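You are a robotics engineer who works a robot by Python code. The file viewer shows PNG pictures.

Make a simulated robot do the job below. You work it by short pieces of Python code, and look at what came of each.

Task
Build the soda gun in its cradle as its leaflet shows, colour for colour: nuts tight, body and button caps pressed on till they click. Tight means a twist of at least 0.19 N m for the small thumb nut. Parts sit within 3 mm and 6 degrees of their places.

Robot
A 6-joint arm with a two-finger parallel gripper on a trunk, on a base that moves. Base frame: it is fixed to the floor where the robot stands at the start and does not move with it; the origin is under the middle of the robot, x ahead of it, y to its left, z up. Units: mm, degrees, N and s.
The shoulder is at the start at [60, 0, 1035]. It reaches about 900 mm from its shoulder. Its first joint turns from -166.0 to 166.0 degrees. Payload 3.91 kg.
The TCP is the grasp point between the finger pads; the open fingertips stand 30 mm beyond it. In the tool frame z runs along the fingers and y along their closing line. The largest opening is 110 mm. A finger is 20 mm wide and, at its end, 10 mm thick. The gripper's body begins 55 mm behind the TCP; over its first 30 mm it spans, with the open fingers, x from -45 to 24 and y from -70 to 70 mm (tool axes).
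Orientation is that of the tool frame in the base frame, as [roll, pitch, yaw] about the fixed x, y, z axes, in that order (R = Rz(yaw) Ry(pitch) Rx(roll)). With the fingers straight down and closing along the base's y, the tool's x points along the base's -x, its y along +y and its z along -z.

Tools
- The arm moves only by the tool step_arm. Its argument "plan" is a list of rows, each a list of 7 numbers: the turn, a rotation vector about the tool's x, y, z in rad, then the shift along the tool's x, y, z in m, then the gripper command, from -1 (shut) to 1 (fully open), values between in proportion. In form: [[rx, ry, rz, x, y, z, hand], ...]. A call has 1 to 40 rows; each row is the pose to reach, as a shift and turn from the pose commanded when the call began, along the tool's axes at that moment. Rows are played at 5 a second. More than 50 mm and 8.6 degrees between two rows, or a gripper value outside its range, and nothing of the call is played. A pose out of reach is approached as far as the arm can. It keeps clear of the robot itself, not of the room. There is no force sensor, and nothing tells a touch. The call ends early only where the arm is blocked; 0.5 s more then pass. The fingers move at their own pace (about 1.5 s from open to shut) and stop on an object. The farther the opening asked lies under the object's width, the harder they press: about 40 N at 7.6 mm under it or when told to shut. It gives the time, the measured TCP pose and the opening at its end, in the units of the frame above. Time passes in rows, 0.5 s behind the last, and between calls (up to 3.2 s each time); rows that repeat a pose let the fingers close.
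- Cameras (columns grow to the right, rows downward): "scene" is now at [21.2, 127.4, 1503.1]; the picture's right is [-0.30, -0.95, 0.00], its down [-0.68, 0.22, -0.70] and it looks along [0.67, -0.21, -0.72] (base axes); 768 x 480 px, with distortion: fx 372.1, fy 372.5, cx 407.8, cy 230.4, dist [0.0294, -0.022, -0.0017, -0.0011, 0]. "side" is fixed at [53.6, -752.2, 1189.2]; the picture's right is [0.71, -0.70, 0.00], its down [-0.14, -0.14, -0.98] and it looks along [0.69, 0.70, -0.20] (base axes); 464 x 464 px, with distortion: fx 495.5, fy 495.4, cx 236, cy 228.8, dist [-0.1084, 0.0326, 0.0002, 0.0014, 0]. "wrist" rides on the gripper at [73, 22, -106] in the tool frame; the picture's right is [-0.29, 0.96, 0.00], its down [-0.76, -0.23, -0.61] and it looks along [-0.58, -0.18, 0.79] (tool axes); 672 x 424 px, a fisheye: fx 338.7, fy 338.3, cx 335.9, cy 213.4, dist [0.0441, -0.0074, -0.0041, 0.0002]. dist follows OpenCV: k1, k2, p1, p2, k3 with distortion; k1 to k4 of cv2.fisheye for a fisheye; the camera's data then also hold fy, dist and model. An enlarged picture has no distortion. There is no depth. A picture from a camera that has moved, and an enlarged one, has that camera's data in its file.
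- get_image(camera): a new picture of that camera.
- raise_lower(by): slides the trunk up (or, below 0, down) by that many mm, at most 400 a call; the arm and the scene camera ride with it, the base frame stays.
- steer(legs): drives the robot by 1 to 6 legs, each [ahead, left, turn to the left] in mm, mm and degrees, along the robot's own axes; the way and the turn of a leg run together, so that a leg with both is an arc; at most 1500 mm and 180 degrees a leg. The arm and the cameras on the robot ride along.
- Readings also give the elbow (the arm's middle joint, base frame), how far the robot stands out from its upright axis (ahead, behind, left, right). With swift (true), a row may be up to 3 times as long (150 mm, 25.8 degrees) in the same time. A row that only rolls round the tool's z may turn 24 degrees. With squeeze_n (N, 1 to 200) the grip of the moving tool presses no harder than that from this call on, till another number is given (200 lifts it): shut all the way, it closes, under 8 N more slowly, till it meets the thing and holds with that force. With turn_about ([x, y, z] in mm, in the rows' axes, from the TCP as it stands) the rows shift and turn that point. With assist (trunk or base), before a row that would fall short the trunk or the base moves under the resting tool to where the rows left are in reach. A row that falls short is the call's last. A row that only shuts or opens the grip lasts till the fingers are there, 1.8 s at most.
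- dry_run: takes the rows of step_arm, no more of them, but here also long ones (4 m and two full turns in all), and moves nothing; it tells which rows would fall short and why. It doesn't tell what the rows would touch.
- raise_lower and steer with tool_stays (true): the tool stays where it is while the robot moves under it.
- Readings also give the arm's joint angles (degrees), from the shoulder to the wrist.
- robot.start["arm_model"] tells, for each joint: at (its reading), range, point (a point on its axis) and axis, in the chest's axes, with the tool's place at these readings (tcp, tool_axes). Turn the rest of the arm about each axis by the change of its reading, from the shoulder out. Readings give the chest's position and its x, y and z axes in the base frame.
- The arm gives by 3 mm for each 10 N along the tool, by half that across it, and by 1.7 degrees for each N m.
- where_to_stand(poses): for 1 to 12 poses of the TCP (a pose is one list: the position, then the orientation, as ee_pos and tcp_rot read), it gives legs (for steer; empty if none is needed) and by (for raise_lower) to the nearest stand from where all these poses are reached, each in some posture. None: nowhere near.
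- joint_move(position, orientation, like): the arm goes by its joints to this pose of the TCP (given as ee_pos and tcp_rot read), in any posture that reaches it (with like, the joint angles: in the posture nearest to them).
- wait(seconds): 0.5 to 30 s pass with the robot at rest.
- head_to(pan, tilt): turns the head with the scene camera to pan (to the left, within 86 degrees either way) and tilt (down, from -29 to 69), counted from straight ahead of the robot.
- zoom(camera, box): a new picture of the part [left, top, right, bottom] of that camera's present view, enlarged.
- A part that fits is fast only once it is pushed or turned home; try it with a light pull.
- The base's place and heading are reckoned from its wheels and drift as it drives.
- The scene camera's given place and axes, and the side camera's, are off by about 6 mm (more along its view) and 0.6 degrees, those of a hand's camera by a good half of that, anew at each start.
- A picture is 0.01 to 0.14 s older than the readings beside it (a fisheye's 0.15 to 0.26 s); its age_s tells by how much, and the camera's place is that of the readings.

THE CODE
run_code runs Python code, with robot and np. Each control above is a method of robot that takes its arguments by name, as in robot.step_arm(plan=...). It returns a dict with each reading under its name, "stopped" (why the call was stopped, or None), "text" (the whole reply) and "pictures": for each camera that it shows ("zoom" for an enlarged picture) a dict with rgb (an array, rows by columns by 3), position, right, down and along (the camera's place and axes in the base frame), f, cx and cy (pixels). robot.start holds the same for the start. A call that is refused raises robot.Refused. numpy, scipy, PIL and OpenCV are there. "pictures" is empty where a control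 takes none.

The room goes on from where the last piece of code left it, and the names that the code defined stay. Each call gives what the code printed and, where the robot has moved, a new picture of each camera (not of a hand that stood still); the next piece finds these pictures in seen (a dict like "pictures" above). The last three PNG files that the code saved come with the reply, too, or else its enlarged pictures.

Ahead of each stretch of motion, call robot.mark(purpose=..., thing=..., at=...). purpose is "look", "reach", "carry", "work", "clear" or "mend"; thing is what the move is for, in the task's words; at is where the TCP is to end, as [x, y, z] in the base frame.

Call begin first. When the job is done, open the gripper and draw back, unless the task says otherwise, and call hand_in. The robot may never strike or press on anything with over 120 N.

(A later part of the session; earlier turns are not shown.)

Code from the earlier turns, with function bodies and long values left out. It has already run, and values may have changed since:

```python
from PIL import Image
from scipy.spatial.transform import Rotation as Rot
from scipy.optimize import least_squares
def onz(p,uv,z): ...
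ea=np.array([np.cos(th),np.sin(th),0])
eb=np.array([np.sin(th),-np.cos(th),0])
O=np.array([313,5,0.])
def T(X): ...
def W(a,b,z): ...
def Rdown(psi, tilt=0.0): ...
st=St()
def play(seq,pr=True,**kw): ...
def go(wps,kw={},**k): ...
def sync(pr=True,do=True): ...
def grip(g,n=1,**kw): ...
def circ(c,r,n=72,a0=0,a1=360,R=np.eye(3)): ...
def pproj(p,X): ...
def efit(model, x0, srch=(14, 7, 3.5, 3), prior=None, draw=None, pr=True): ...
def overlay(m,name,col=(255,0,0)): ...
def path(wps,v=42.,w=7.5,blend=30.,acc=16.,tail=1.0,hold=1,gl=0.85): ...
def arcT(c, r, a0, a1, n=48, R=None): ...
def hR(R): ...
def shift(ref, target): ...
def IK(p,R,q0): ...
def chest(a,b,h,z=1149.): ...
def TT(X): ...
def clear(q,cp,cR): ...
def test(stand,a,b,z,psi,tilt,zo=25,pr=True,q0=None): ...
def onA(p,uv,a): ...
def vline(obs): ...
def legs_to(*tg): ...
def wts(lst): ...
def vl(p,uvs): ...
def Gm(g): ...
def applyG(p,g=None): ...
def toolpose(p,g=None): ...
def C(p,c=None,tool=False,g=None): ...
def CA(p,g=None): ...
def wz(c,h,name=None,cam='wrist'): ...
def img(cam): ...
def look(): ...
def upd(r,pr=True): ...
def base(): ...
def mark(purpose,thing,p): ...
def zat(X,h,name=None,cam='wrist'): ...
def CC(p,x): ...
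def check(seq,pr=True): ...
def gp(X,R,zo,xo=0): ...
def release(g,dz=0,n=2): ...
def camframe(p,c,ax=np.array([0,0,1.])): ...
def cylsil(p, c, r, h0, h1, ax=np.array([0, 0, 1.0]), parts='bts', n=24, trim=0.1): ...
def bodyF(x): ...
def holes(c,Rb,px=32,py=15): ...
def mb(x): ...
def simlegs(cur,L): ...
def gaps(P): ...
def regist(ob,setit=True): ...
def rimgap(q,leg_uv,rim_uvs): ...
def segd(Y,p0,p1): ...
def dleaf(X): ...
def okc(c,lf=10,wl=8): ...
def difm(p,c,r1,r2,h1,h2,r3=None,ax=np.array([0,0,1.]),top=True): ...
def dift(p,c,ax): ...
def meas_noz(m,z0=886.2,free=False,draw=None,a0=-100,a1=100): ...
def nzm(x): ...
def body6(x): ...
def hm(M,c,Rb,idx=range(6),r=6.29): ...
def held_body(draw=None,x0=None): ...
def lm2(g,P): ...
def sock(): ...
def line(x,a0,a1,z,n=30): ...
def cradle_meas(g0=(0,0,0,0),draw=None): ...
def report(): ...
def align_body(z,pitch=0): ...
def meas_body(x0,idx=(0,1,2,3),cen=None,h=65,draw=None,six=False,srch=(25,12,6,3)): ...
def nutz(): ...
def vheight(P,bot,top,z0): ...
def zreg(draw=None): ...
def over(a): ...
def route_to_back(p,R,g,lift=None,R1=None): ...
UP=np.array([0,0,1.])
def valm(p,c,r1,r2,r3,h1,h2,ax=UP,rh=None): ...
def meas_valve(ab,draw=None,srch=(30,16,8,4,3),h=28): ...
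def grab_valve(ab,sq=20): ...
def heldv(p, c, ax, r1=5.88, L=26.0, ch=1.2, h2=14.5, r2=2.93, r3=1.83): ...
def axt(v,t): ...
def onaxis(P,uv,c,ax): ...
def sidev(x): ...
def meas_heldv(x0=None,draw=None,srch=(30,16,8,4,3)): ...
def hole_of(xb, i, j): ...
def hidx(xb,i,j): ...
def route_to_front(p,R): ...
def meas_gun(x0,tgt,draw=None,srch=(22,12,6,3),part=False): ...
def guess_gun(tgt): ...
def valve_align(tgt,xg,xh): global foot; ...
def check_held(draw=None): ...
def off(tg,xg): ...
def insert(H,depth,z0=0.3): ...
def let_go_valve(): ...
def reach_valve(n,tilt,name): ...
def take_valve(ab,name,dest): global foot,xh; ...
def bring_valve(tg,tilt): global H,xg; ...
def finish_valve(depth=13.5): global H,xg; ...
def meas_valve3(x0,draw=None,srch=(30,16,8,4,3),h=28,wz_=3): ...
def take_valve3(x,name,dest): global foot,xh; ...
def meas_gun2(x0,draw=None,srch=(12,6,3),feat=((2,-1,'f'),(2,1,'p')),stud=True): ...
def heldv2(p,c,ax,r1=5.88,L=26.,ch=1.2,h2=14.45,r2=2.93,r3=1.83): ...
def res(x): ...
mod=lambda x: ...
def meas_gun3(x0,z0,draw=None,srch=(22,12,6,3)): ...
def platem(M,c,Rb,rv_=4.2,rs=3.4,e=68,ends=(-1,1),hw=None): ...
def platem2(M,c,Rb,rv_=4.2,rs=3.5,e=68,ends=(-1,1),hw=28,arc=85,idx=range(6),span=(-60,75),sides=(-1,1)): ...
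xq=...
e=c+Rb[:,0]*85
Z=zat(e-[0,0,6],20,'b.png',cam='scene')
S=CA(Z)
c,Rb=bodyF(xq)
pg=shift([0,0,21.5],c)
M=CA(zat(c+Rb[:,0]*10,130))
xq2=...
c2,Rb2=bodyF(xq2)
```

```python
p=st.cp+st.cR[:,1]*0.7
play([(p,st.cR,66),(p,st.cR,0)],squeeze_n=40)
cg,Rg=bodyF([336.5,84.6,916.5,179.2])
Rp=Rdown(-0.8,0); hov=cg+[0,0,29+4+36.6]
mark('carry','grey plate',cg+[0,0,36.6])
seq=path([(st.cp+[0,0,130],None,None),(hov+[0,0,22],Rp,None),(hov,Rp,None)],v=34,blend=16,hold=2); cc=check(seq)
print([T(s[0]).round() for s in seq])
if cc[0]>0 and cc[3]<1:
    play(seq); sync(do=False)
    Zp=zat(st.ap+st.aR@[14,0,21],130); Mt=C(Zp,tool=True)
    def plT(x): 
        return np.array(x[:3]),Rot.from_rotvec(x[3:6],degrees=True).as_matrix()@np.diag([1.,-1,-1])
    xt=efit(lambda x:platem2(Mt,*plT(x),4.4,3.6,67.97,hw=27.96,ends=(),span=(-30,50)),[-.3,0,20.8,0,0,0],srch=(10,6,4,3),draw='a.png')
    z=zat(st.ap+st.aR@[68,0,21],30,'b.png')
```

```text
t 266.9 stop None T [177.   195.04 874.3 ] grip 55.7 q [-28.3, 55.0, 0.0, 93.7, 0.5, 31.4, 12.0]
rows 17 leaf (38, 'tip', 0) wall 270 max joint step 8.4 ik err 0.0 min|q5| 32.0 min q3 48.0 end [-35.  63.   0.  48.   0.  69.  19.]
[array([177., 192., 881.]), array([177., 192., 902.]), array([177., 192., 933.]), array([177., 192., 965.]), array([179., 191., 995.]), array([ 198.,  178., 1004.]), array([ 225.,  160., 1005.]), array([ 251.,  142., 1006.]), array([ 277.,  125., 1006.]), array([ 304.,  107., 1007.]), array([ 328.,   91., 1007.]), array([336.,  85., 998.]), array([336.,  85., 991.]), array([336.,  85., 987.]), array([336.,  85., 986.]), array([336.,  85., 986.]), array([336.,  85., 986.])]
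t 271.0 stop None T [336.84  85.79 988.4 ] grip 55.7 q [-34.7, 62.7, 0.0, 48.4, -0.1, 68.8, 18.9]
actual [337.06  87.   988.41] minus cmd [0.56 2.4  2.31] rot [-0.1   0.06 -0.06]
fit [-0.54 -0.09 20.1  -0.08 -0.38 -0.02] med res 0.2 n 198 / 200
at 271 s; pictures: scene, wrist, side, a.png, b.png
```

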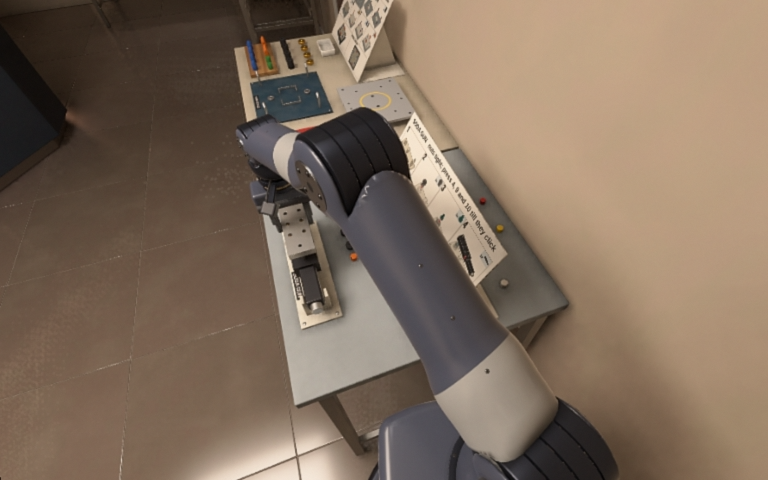

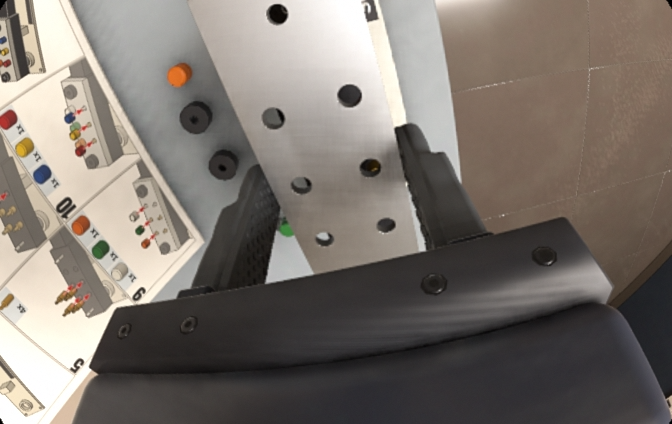

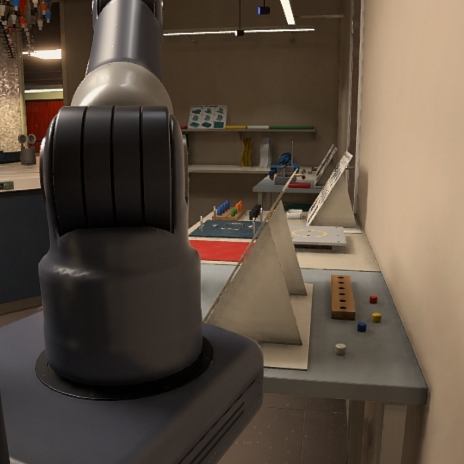

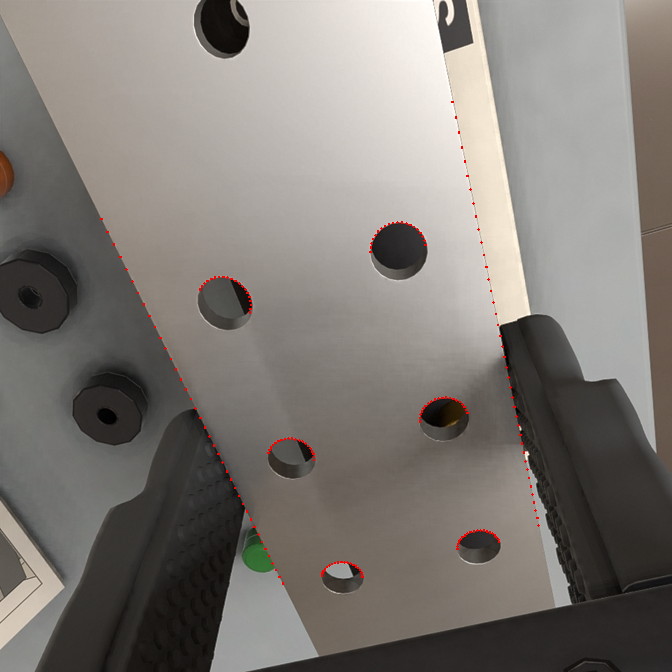

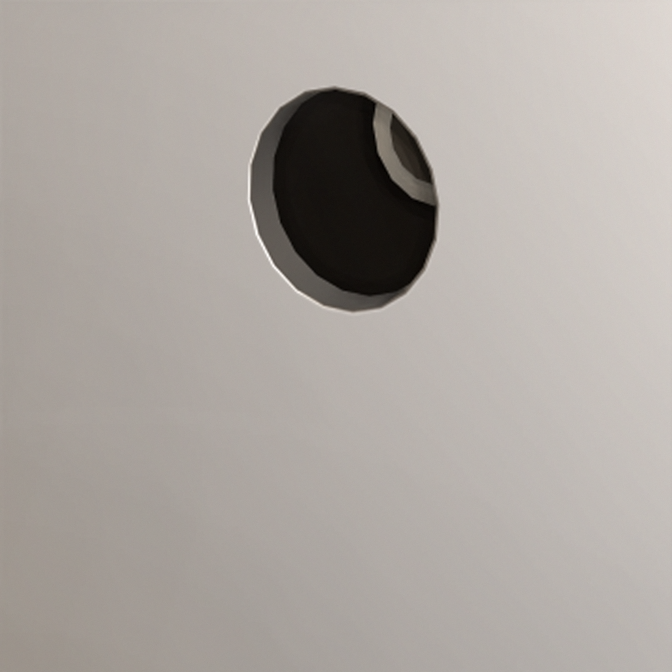

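```python
def plate_world():
    c,R_=plT(xt); return st.ap+st.aR@c, st.aR@R_
def visible(M,P,margin=0.25):
    # which points are seen through the plate's holes
    c,R_=plate_world(); o=np.array(M['position']); ok=np.zeros(len(P),bool)
    HH=[(h,4.4) for h in holes(c,R_)]+[(c+R_[:,0]*68*s,3.6) for s in(-1,1)]
    for h,r in HH:
        g=np.ones(len(P),bool)
        for dz in(0,-4.75):
            hh=h+R_[:,2]*dz; t=((hh-o)@R_[:,2])/((P-o)@R_[:,2]); Q=o+(P-o)*t[:,None]; g&=(np.linalg.norm(Q-hh,axis=1)<r-margin)|(t>1)
        ok|=g
    return ok
def runs(m):
    i=np.flatnonzero(m); return [r for r in np.split(i,np.flatnonzero(np.diff(i)>1)+1) if len(r)>=3]
def gun_under(x0,z0,srch=(20,10,5,3),draw='a.png',hs=28.6):
    c,R_=plate_world()
    M1=CA(zat(c+R_[:,0]*68,30)); M2=CA(zat(c-R_[:,1]*15*np.sign(R_[:,1]@(-eb))*1+R_[:,0]*5,85))
    def curves(x):
        g,G=bodyF([x[0],x[1],z0,x[2]]); yb=G[:,1]*np.sign(G[:,1]@eb); s=g+G[:,0]*68
        return [(M1,circ(s+[0,0,hs],1.96,48,20,380-1e-3)),(M1,circ(s+[0,0,hs-1.6],2.93,60,20,380-1e-3)),(M2,g+yb*28+np.linspace(-85,60,400)[:,None]*G[:,0])]
    x=np.array(x0,float)
    for s_ in srch:
        sel=[runs(visible(M,P)) for M,P in curves(x)]
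        mod=lambda x:[(M,P[r],0) for (M,P),rr in zip(curves(x),sel) for r in rr]
        x=efit(mod,x,srch=(s_,),prior=lambda x:[(x[2]-179.2)*8],pr=(s_==srch[-1]))
    overlay(mod(x),draw); g,G=bodyF([x[0],x[1],z0,x[2]])
    for s in(1,-1): print('hole-stud',s,T(c+R_[:,0]*68*s)-T(g+G[:,0]*68*s+[0,0,hs]))
    return x
c,R_=plate_world(); print(T(c),T(O+R_[:,0])-T(O))
# seed from the picked centre of the stud's tip
M1=CA(zat(c+R_[:,0]*68,30)); print(pproj(M1,c+R_[:,0]*68)); s=onz(M1,[462,112],917.5+28.6); print(T(s))
xu=gun_under([T(s)[0]+68,T(s)[1]-0.95,179.2],917.5)
```

```text
[337.62  87.11 968.31] [-1.    0.01 -0.01]
[[341.31 197.58]]
[268.72  85.16 946.1 ]
fit [201.62  85.58 179.2 ] med res 0.0 n 1 / 1
Traceback (most recent call last):
  File "code145", line 33, in <module>
    xu=gun_under([T(s)[0]+68,T(s)[1]-0.95,179.2],917.5)
  File "code145", line 27, in gun_under
    overlay(mod(x),draw); g,G=bodyF([x[0],x[1],z0,x[2]])
    ~~~~~~~^^^^^^^^^^^^^
  File "code15", line 45, in overlay
    L=list(ims.values()); o=Image.new('RGB',(sum(i.width for i in L),max(i.height for i in L))); x=0
                                                                     ~~~^^^^^^^^^^^^^^^^^^^^^
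ValueError: max() iterable argument is empty
at 271 s; pictures: 649_zoom.png, 650_zoom.png, 651_zoom.png
```

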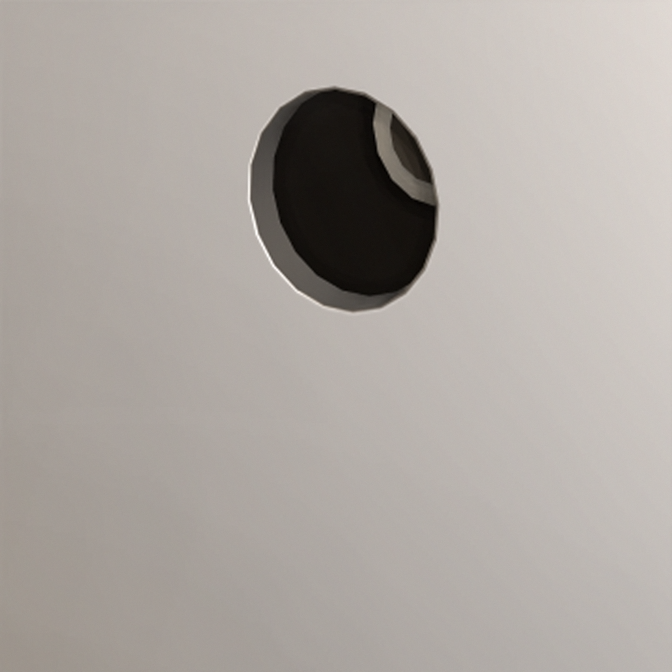

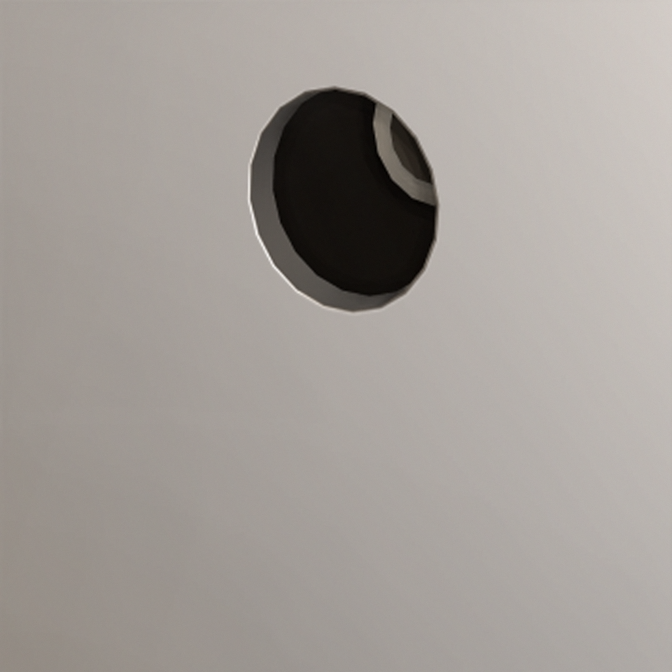

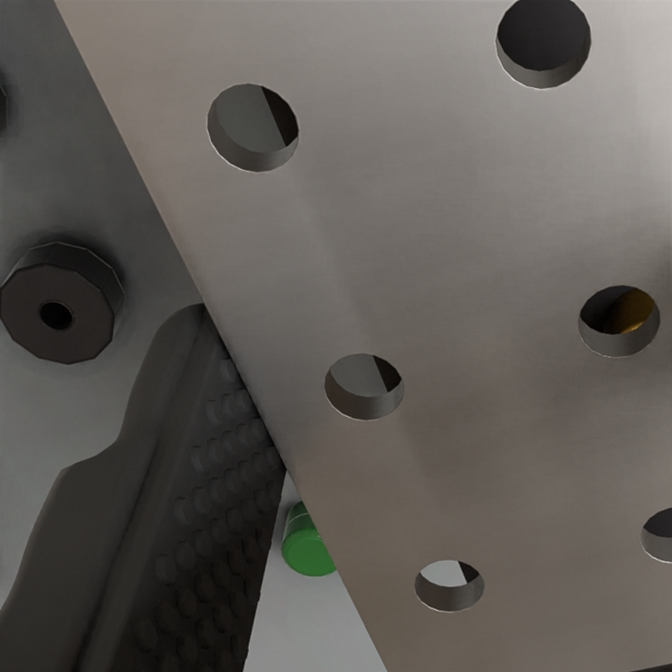

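```python
c,R_=plate_world()
M1=CA(zat(c+R_[:,0]*68,30)); M2=CA(zat(c-R_[:,1]*15*np.sign(R_[:,1]@(-eb))*1+R_[:,0]*5,85))
z0=917.5
Po=np.array([T(onz(M1,u,z0+27)) for u in [(378,101),(373,128),(382,165),(408,193),(436,205)]])
Pi=np.array([T(onz(M1,u,z0+28.6)) for u in [(393,113),(391,133),(398,160),(415,180),(432,183)]])
for P,r in((Po,2.93),(Pi,1.96)):
    s=least_squares(lambda q:np.hypot(P[:,0]-q[0],P[:,1]-q[1])-r,[268.7,85.2]); print(s.x,s.fun)
E=np.array([T(onz(M2,u,z0)) for u in [(261,86),(285,147),(373,355),(388,392),(457,561),(467,584)]]); print(E)
pf=np.polyfit(E[:,0]-336.7,E[:,1],1); print('edge heading',np.degrees(pf[0]),'centre b',pf[1]-28)
for s_ in(1,-1): print(T(c+R_[:,0]*68*s_))
```

```text
[269.13  86.83] [-0.07  0.03  0.06 -0.05 -0.02]
[269.17  86.8 ] [-0.01 -0.03  0.02  0.06 -0.07]
[[317.39 114.14 917.5 ]
 [326.57 114.23 917.5 ]
 [363.02 113.64 917.5 ]
 [370.41 113.62 917.5 ]
 [408.78 113.44 917.5 ]
 [414.7  113.31 917.5 ]]
edge heading -0.5137235257223551 centre b 86.00017417812725
[269.63  88.01 967.79]
[405.61  86.21 968.83]
at 271 s; pictures: 652_zoom.png, 653_zoom.png
```

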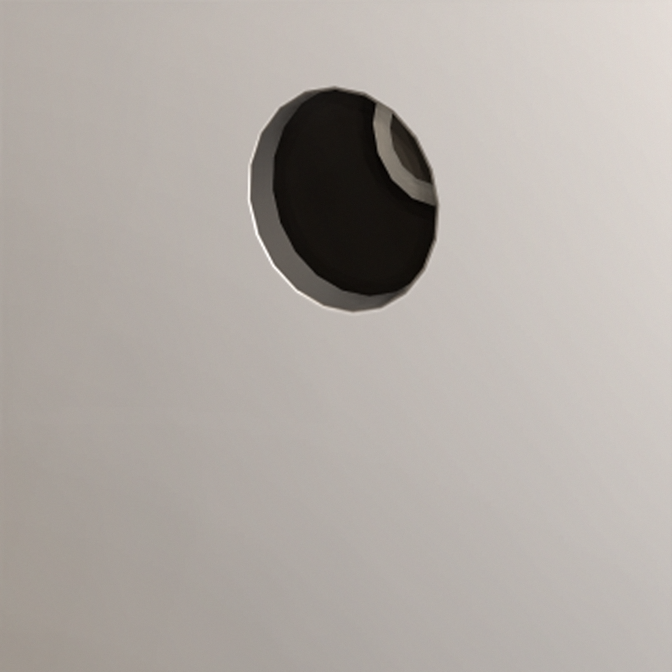

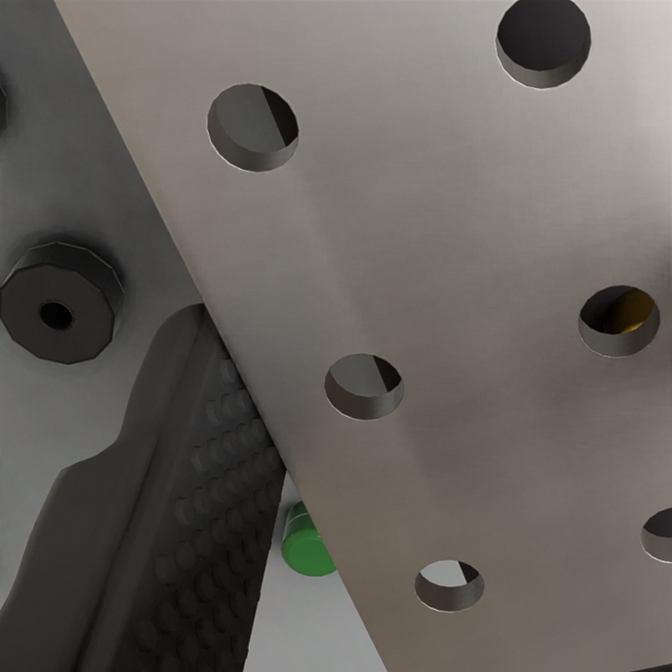

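```python
g,G=bodyF([337.15,86.0,917.5,179.35])
dR=G@R_.T; print(Rot.from_matrix(dR).as_rotvec(degrees=True))
Rn_=dR@st.cR; ct=plT(xt)[0]
target=g+[0,0,28.6+3.5+4.75]
p1=st.cp+(target-c)+(st.cR@ct-Rn_@ct); print(T(p1)-T(st.cp))
go([(p1,Rn_,None)],v=6,hold=2); sync(do=False)
c,R_=plate_world(); z0=917.5+0.6*((st.ap-st.cp)[2]-2.3)
M1=CA(zat(c+R_[:,0]*68,30)); M2=CA(zat(c+R_[:,0]*5,110))
Image.fromarray(M1['rgb']).save('a.png'); Image.fromarray(M2['rgb']).save('b.png'); print(pproj(M1,c+R_[:,0]*68))
```

```text
[-0.24  0.37 -0.11]
[ -0.31  -1.11 -13.96]
t 272.3 stop None T [335.68  85.36 972.9 ] grip 55.7 q [-34.8, 64.3, 0.0, 48.1, 0.2, 68.0, 18.9]
actual [336.5   84.54 972.67] minus cmd [0.32 1.05 0.53] rot [ 0.06 -0.03  0.14]
[[341.31 197.58]]
at 272 s; pictures: scene, wrist, side, a.png, b.png
```

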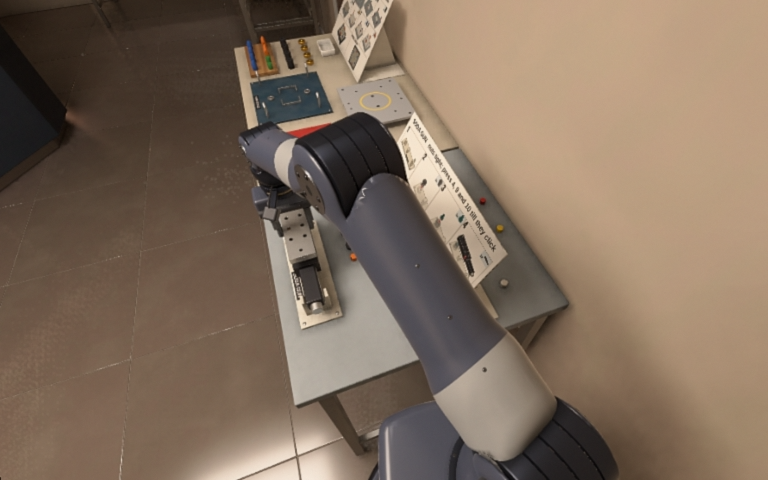

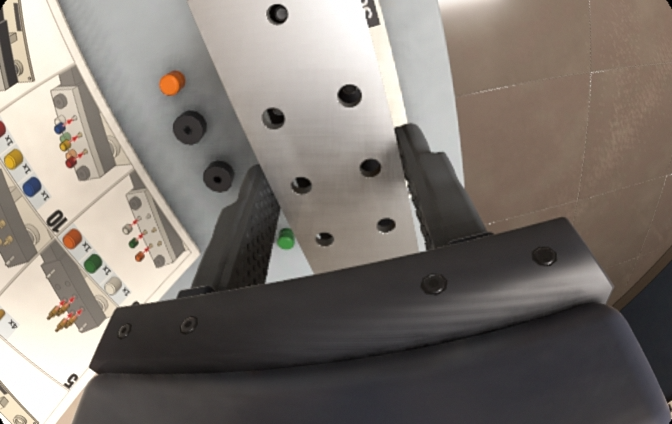

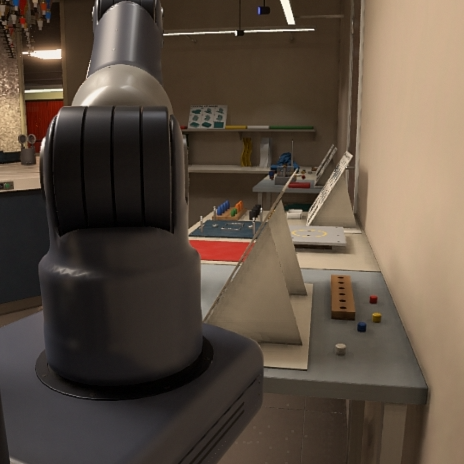

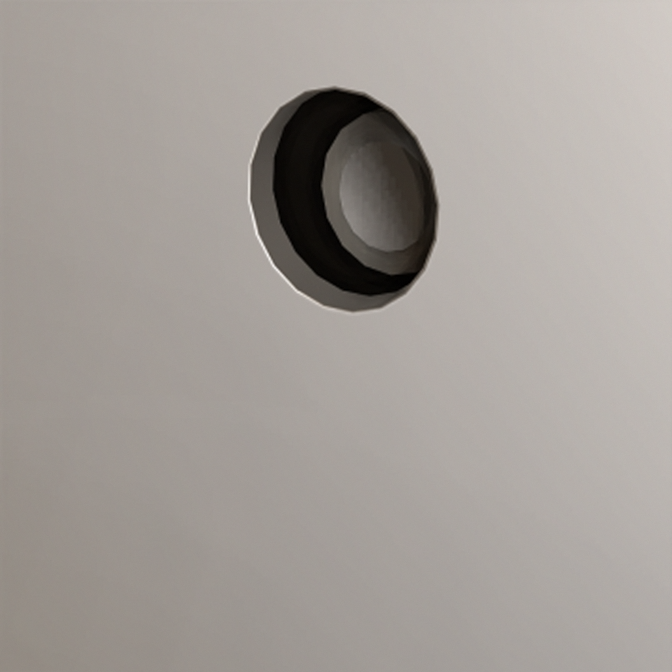

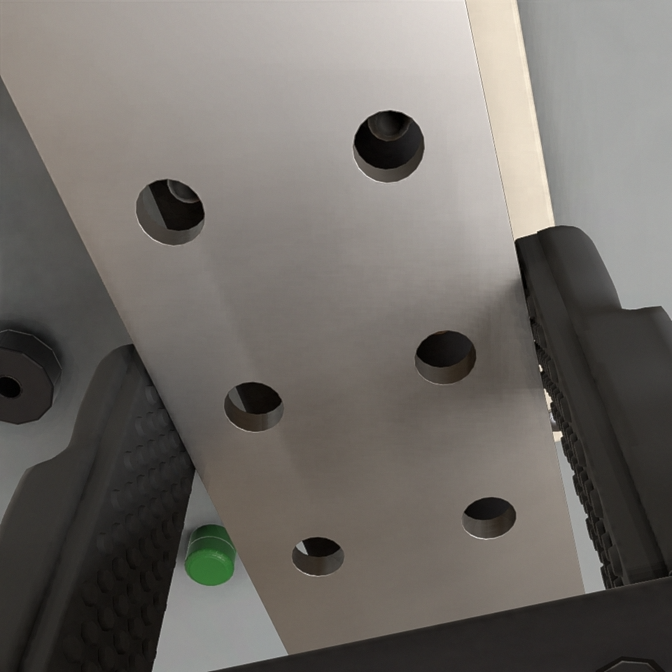

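```python
s=onz(M1,[385,196.5],c[2]-8.3); hN=c+R_[:,0]*68; d=T(s)-T(hN); print('stud - hole',d)
E=np.array([T(onz(M2,u,c[2]-8.3-28.6)) for u in [(147,187),(166,231),(239,386),(251,412),(299,542),(305,556)]]); pf=np.polyfit(E[:,0]-T(c)[0],E[:,1],1); print('edge heading',np.degrees(pf[0]),'centre b',pf[1]-28,'plate',T(c),np.degrees(np.arctan2(-(R_[:,0]@eb),-(R_[:,0]@ea))))
if np.hypot(d[0],d[1])<0.9:
    p0=st.cp+d[0]*ea+d[1]*eb-[0,0,2]
    go([(p0,None,None),(p0-[0,0,20.5],None,None)],v=5,blend=.5,hold=1); sync(do=False)
    Mt=C(zat(st.ap+st.aR@[14,0,21],130),tool=True)
    xt2=efit(lambda x:platem2(Mt,*plT(x),4.4,3.6,67.97,hw=27.96,ends=(),idx=(4,5),span=(-30,50)),xt,srch=(10,6,4,3),draw='a.png')
    z=zat(st.ap+st.aR@[68,0,21],30,'b.png')
    z=zat(W(300,85,925),45,'c.png',cam='scene')
```

```text
stud - hole [ 0.65 -0.36 -8.41]
edge heading -0.38826188481261376 centre b 84.3140880176576 plate [336.87  84.59 952.57] -0.849286108625547
t 273.8 stop None T [335.99  84.37 953.7 ] grip 55.7 q [-34.8, 66.1, 0.0, 48.3, 0.4, 66.0, 18.8]
actual [336.09  85.14 952.01] minus cmd [-0.75  2.    2.37] rot [ 0.18 -0.13 -0.02]
fit [-0.55 -0.1  20.08 -0.11 -0.93 -0.06] med res 0.24 n 119 / 120
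at 274 s; pictures: scene, wrist, side, a.png, b.png, c.png
```

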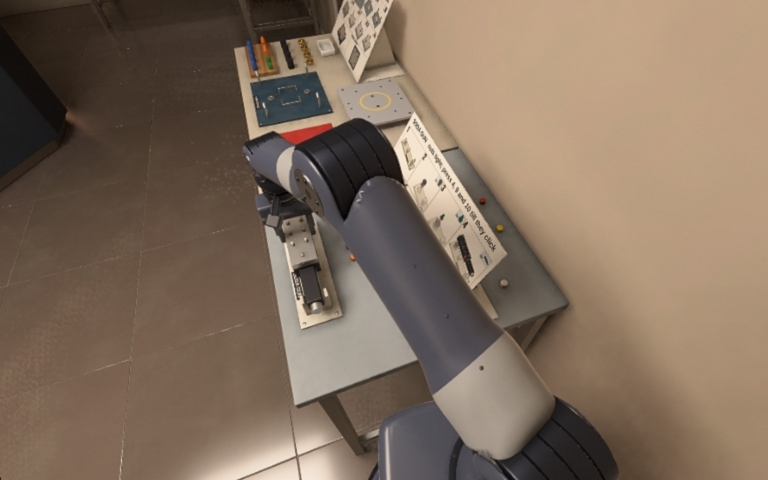

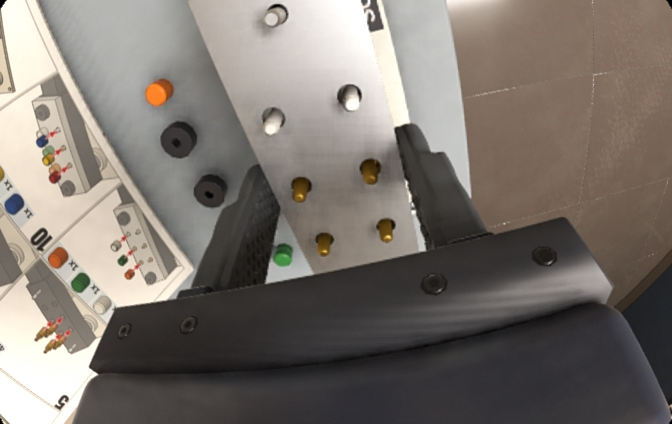

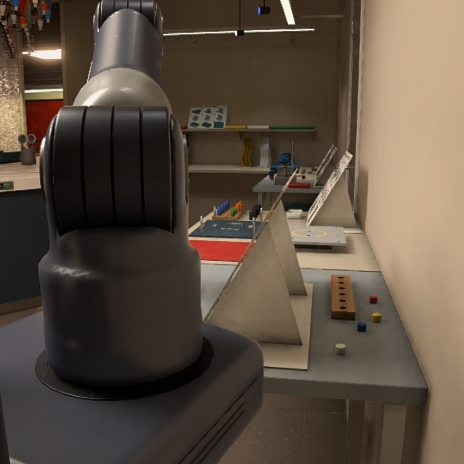

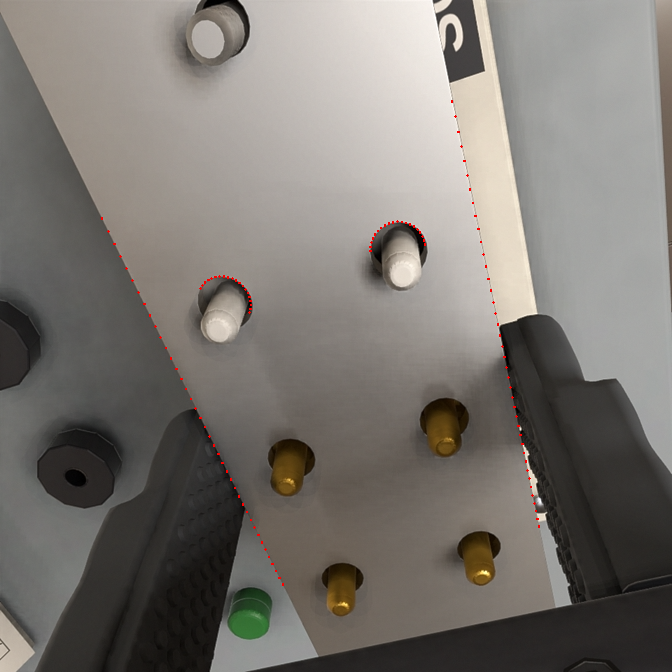

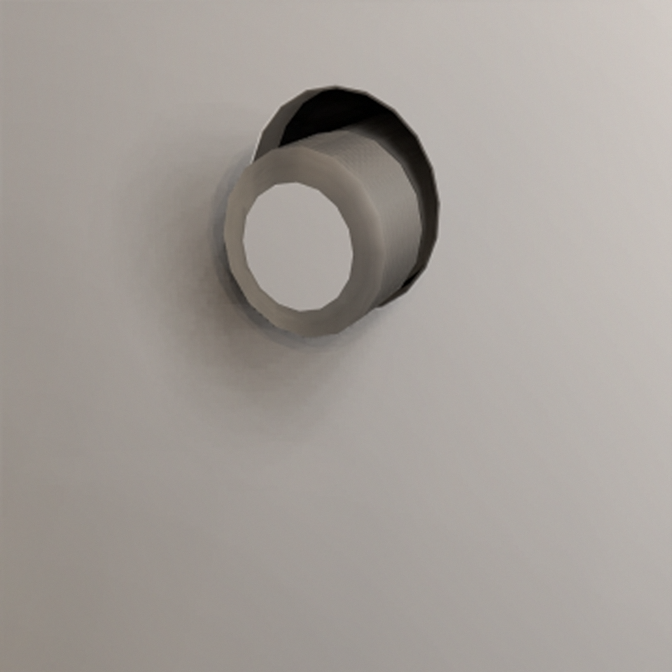

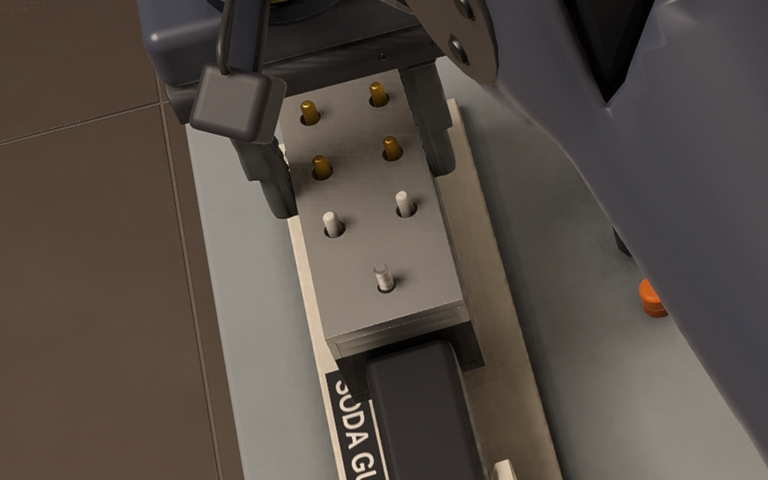

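```python
mark('clear','grey plate',st.cp+[0,0,40])
st.cp=st.cp+[0,0,1.5]
play([(st.cp,st.cR,68)]*2,pr=False)
Rp=Rdown(0,0); pgN=W(323.7,193.3,876); pre=pgN+[0,0,30]
seq=path([(st.cp+[0,0,42],None,66),(W(326,185,990),Rp,40),(pre+[0,0,30],Rp,36),(pre,Rp,36)],hold=2,blend=14); cc=check(seq)
print([T(s[0]).round() for s in seq])
if okc(cc):
    mark('reach','thumb nut',pgN); play(seq); sync(do=False)
    z=zat(W(323.7,193.3,850),36,'a.png')
    z=zat(W(336,85,925),45,'c.png',cam='scene')
```

```text
rows 13 leaf (25, 'tip', 12) wall 270 max joint step 4.9 ik err 0.0 min|q5| 54.0 min q3 47.0 end [-25.  65.   0.  61.   0.  54.  10.]
[array([337.,  83., 958.]), array([337.,  83., 978.]), array([335., 101., 993.]), array([331., 139., 991.]), array([327., 176., 989.]), array([325., 189., 962.]), array([324., 193., 935.]), array([324., 193., 917.]), array([324., 193., 910.]), array([324., 193., 907.]), array([324., 193., 906.]), array([324., 193., 906.]), array([324., 193., 906.])]
t 277.3 stop None T [324.02 195.88 905.8 ] grip 35.9 q [-24.8, 64.9, 0.0, 60.4, 0.4, 54.7, 9.6]
actual [325.13 195.54 905.36] minus cmd [ 1.43  2.24 -0.64] rot [ 0.22 -0.2  -0.01]
at 277 s; pictures: scene, wrist, side, a.png, c.png
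```

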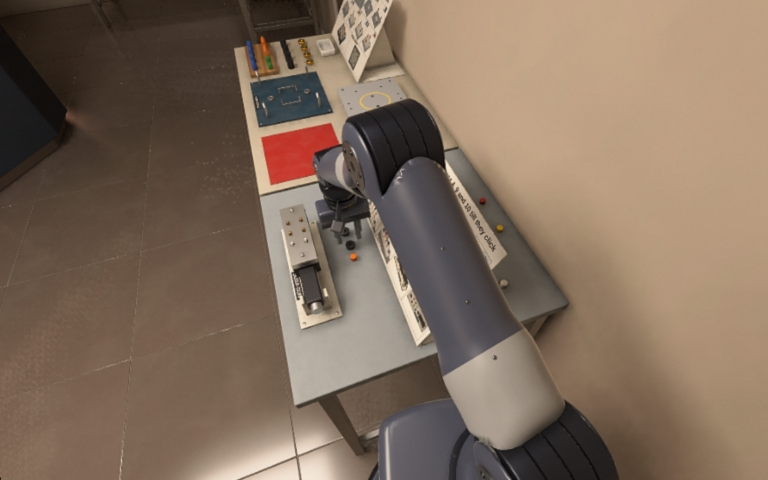

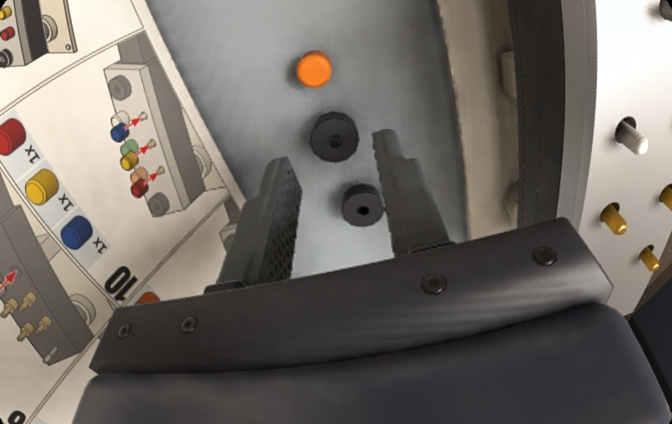

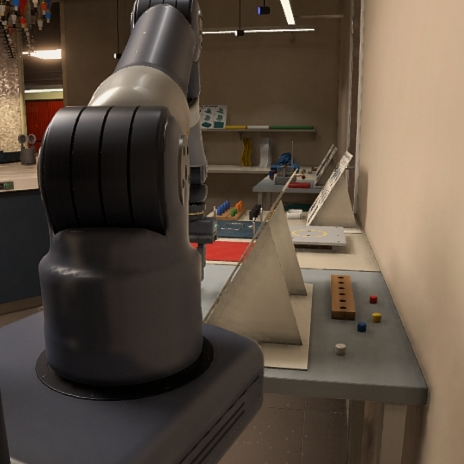

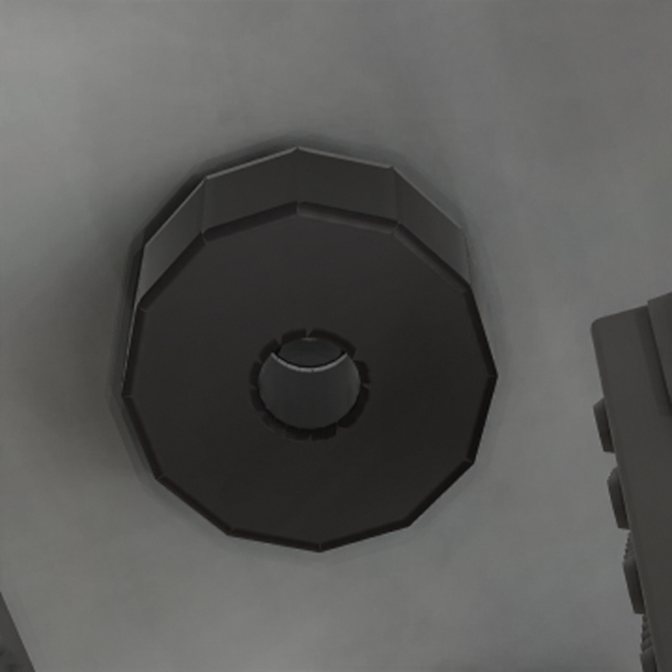

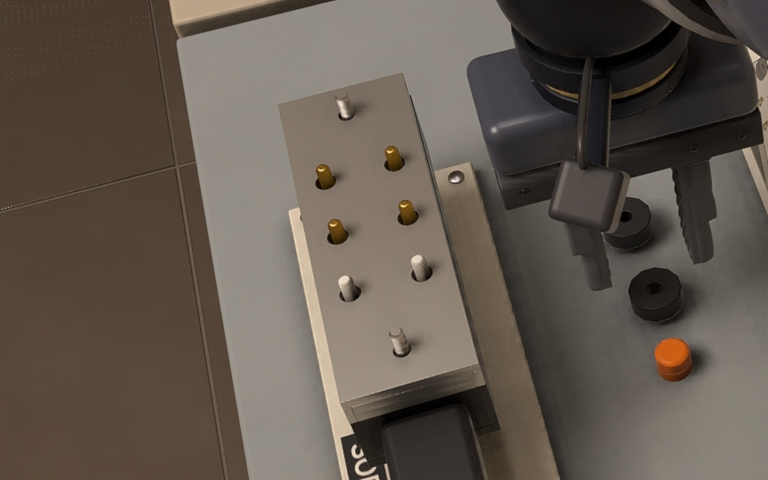

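```python
Z=zat(W(323.7,193.3,850),36); M=CA(Z)
top=[(496,376),(473,461),(410,526),(321,551),(229,535),(157,480),(122,397),(139,308),(201,236),(298,203),(395,220),(470,285)]
bot={7:(146,241),8:(205,178),9:(298,148),10:(392,166),11:(462,228)}
def vert(x,k,dz=0,R=None):
    t=np.radians(x[3]+30*k); return W(x[0]+(R or x[4])*np.cos(t),x[1]+(R or x[4])*np.sin(t),x[2]-dz)
t0=T(onz(M,top[0],855))-T(onz(M,(310,380),855)); t1=T(onz(M,top[1],855))-T(onz(M,(310,380),855)); print(np.degrees(np.arctan2(t0[1],t0[0])),np.degrees(np.arctan2(t1[1],t1[0])))
def res(x): return np.r_[np.concatenate([pproj(M,vert(x,k))[0]-u for k,u in enumerate(top)]),np.concatenate([pproj(M,vert(x,k,x[5]))[0]-u for k,u in bot.items()]),(x[2]-854.5)*1]
s=least_squares(res,[324,193,855,np.degrees(np.arctan2(t0[1],t0[0])),12.6,10]); print(s.x,np.abs(s.fun).mean()); xn=s.x
```

```text
-74.48982474152791 -44.91108070647824
[323.88 195.36 854.5  -76.75  12.27   9.85] 0.9763482810573001
at 277 s; pictures: 673_zoom.png
```

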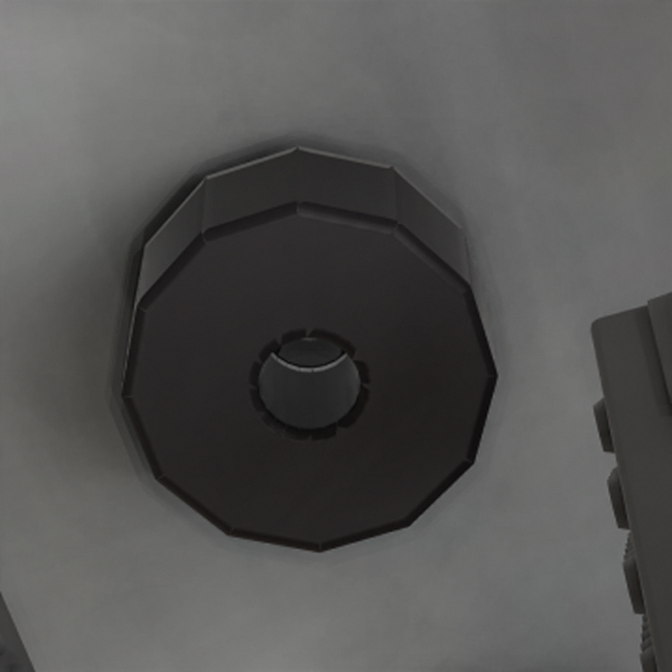

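```python
def nutm(M,c,Rb,Rv=12.27,t=9.85,top=None,bot=None,hole=True,n=8):
    # c: centre of top face; Rb: frame whose x points at a vertex, z up
    F,_=camframe(M,c,Rb[:,2]); o=[]
    for k in range(12):
        v0=Rb@np.array([np.cos(k*np.pi/6),np.sin(k*np.pi/6),0]); v1=Rb@np.array([np.cos((k+1)*np.pi/6),np.sin((k+1)*np.pi/6),0])
        nn=(v0+v1); nn/=np.linalg.norm(nn); a=np.degrees(np.arctan2(nn@F[:,1],nn@F[:,0]))
        P=c+Rv*(v0+(v1-v0)*np.linspace(.15,.85,n)[:,None])
        if abs(a)>(top or 100): o.append((M,P,0))
        if abs(a)<(bot or 70): o.append((M,P-t*Rb[:,2],0))
    return o
def nutF(x):
    u=np.cos(np.radians(x[3]))*ea+np.sin(np.radians(x[3]))*eb; return W(*x[:3]),np.c_[u,np.cross(UP,u),UP]
def meas_nut(x0,draw=None,srch=(20,10,5,3),top=None,bot=None,zw=1.):
    M=CA(zat(W(x0[0],x0[1],x0[2]-4),40))
    return efit(lambda x:nutm(M,*nutF(x),top=top,bot=bot),x0[:4],srch=srch,draw=draw,prior=lambda x:[(x[2]-x0[2])*zw])
xn=meas_nut(xn,'a.png',srch=(6,3))
psi=(xn[3]+15-90+15)%30-15; print('psi',psi)
Rp=Rdown(psi,0); pg=shift([0,0,21.5],W(*xn[:3]))
go([(pg+[0,0,14],Rp,34),(pg,Rp,33)],hold=1,blend=5); sync(do=False)
xn2=meas_nut(xn,'b.png',top=130,bot=50); d=st.aR.T@(W(*xn2[:3])-st.ap); print('in tool',d)
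```

```text
fit [323.64 195.34 855.04 -76.45] med res 0.15 n 81 / 81
psi -1.4477616117064827
t 278.7 stop None T [322.53 195.23 877.  ] grip 33.5 q [-24.9, 67.9, 0.0, 60.3, 0.0, 51.7, 8.3]
actual [321.67 194.77 876.18] minus cmd [-0.62  1.59 -1.  ] rot [-0.03 -0.03  0.06]
Traceback (most recent call last):
  File "code151", line 21, in <module>
    xn2=meas_nut(xn,'b.png',top=130,bot=50); d=st.aR.T@(W(*xn2[:3])-st.ap); print('in tool',d)
  File "code151", line 16, in meas_nut
    return efit(lambda x:nutm(M,*nutF(x),top=top,bot=bot),x0[:4],srch=srch,draw=draw,prior=lambda x:[(x[2]-x0[2])*zw])
  File "code15", line 34, in efit
    s=least_squares(f,x,loss='cauchy',f_scale=max(.7,s_/5)); x=s.x
ValueError: could not broadcast input array from shape (49,) into shape (65,)
at 279 s; pictures: scene, wrist, side, a.png
```

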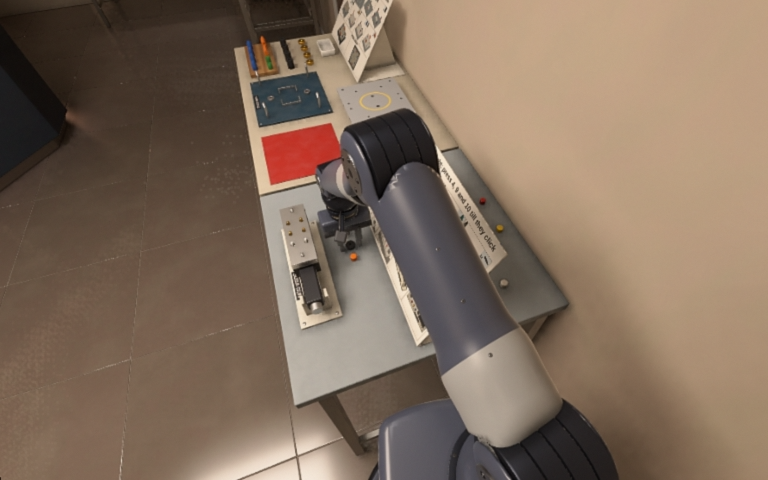

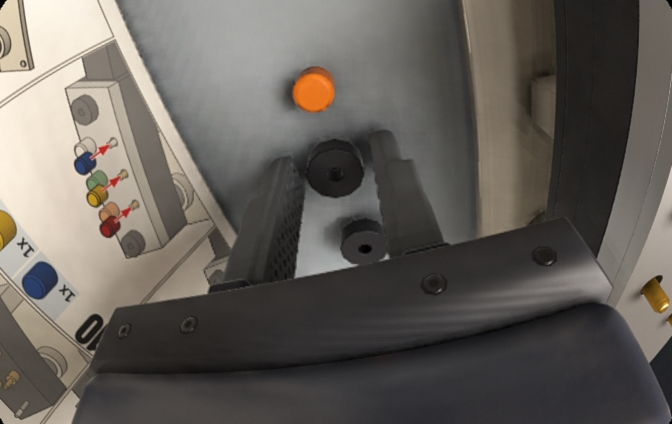

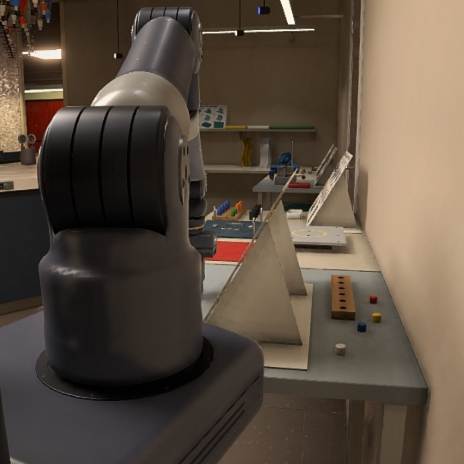

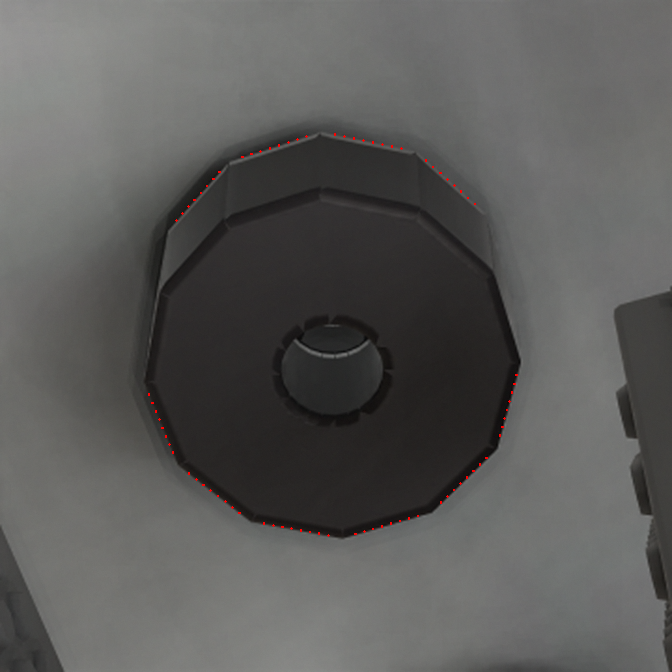

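```python
def nutsel(M,c,Rb,top=100,bot=70):
    F,_=camframe(M,c,Rb[:,2]); sel=[]
    for k in range(12):
        nn=Rb@np.array([np.cos((k+.5)*np.pi/6),np.sin((k+.5)*np.pi/6),0]); a=abs(np.degrees(np.arctan2(nn@F[:,1],nn@F[:,0])))
        if a>top: sel.append((k,0))
        if a<bot: sel.append((k,1))
    return sel
def nutm(M,c,Rb,sel,Rv=12.27,t=9.85,n=8):
    o=[]
    for k,b in sel:
        v0=Rb@np.array([np.cos(k*np.pi/6),np.sin(k*np.pi/6),0]); v1=Rb@np.array([np.cos((k+1)*np.pi/6),np.sin((k+1)*np.pi/6),0])
        o.append((M,c+Rv*(v0+(v1-v0)*np.linspace(.15,.85,n)[:,None])-b*t*Rb[:,2],0))
    return o
def meas_nut(x0,draw=None,srch=(20,10,5,3),top=100,bot=70,zw=1.):
    M=CA(zat(W(x0[0],x0[1],x0[2]-4),40)); sel=nutsel(M,*nutF(x0),top,bot)
    return efit(lambda x:nutm(M,*nutF(x),sel),x0[:4],srch=srch,draw=draw,prior=lambda x:[(x[2]-x0[2])*zw])
xn2=meas_nut(xn,'b.png',srch=(36,20,10,5,3),top=110,bot=60); d=st.aR.T@(W(*xn2[:3])-st.ap); print('in tool',d)
```

```text
fit [321.97 194.86 854.71 -76.27] med res 0.1 n 65 / 65
in tool [-0.3  -0.08 21.46]
at 279 s; pictures: b.png
```

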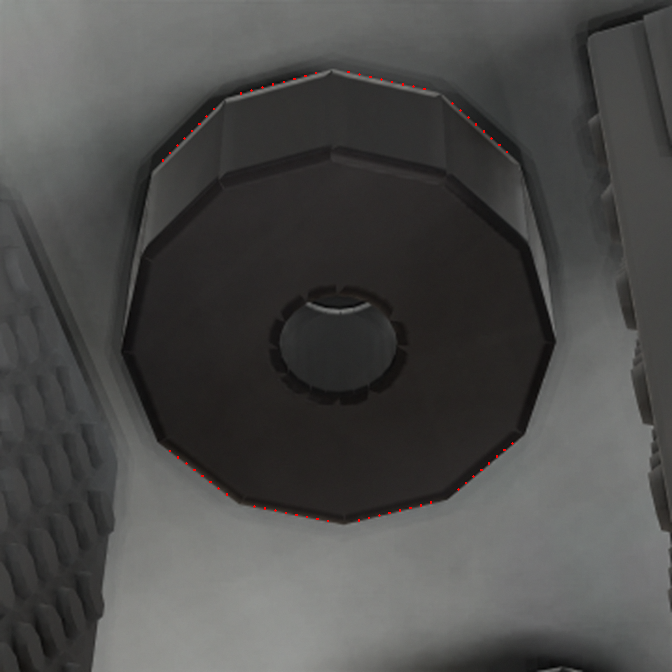

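```python
grip(0,squeeze_n=25)
xPl=np.array([336.8,84.8,932.3,179.3])
def stud_of(x,s):
    c,Rb=bodyF(x); return c+Rb[:,0]*68*s   # s=+1 handle end
S2=stud_of(xPl,1); psi0=-183
hov=S2+[0,0,13+26+14+21.5]
mark('carry','thumb nut',S2+[0,0,14+21.5])
seq=path([(st.cp+[0,0,50],None,None),(W(320,185,1005),Rdown(-40),None),(W(290,125,1025),Rdown(-110),None),(hov+[0,0,10],Rdown(-172),None),(hov,Rdown(psi0),None)],hold=2,blend=14,w=8.2); cc=check(seq)
print([T(s[0]).round() for s in seq][::2])
if okc(cc):
    play(seq); sync(do=False)
    z=zat(S2+[0,0,20],60,'a.png')
```

```text
t 279.7 stop None T [322.34 194.98 876.8 ] grip 24.2 q [-25.0, 68.0, 0.0, 60.2, -0.1, 52.0, 8.4]
rows 30 leaf (37, 'tip', 0) wall 270 max joint step 8.0 ik err 0.0 min|q5| 52.0 min q3 61.0 end [ -37.   52.    0.   66.    0.   62. -161.]
[array([322., 193., 885.]), array([322., 192., 935.]), array([321., 189., 968.]), array([ 320.,  185., 1001.]), array([ 314.,  173., 1009.]), array([ 307.,  159., 1014.]), array([ 300.,  145., 1018.]), array([ 293.,  131., 1023.]), array([ 287.,  119., 1024.]), array([ 281.,  108., 1022.]), array([ 276.,   98., 1019.]), array([ 270.,   88., 1017.]), array([ 269.,   86., 1009.]), array([ 269.,   86., 1007.]), array([ 269.,   86., 1007.])]
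t 285.8 stop None T [ 268.91   86.12 1006.9 ] grip 24.2 q [-37.1, 51.9, 0.0, 66.4, 0.0, 61.6, -161.2]
actual [ 269.61   86.75 1007.27] minus cmd [0.81 1.12 0.47] rot [0.01 0.02 0.19]
at 286 s; pictures: scene, wrist, side, a.png
```

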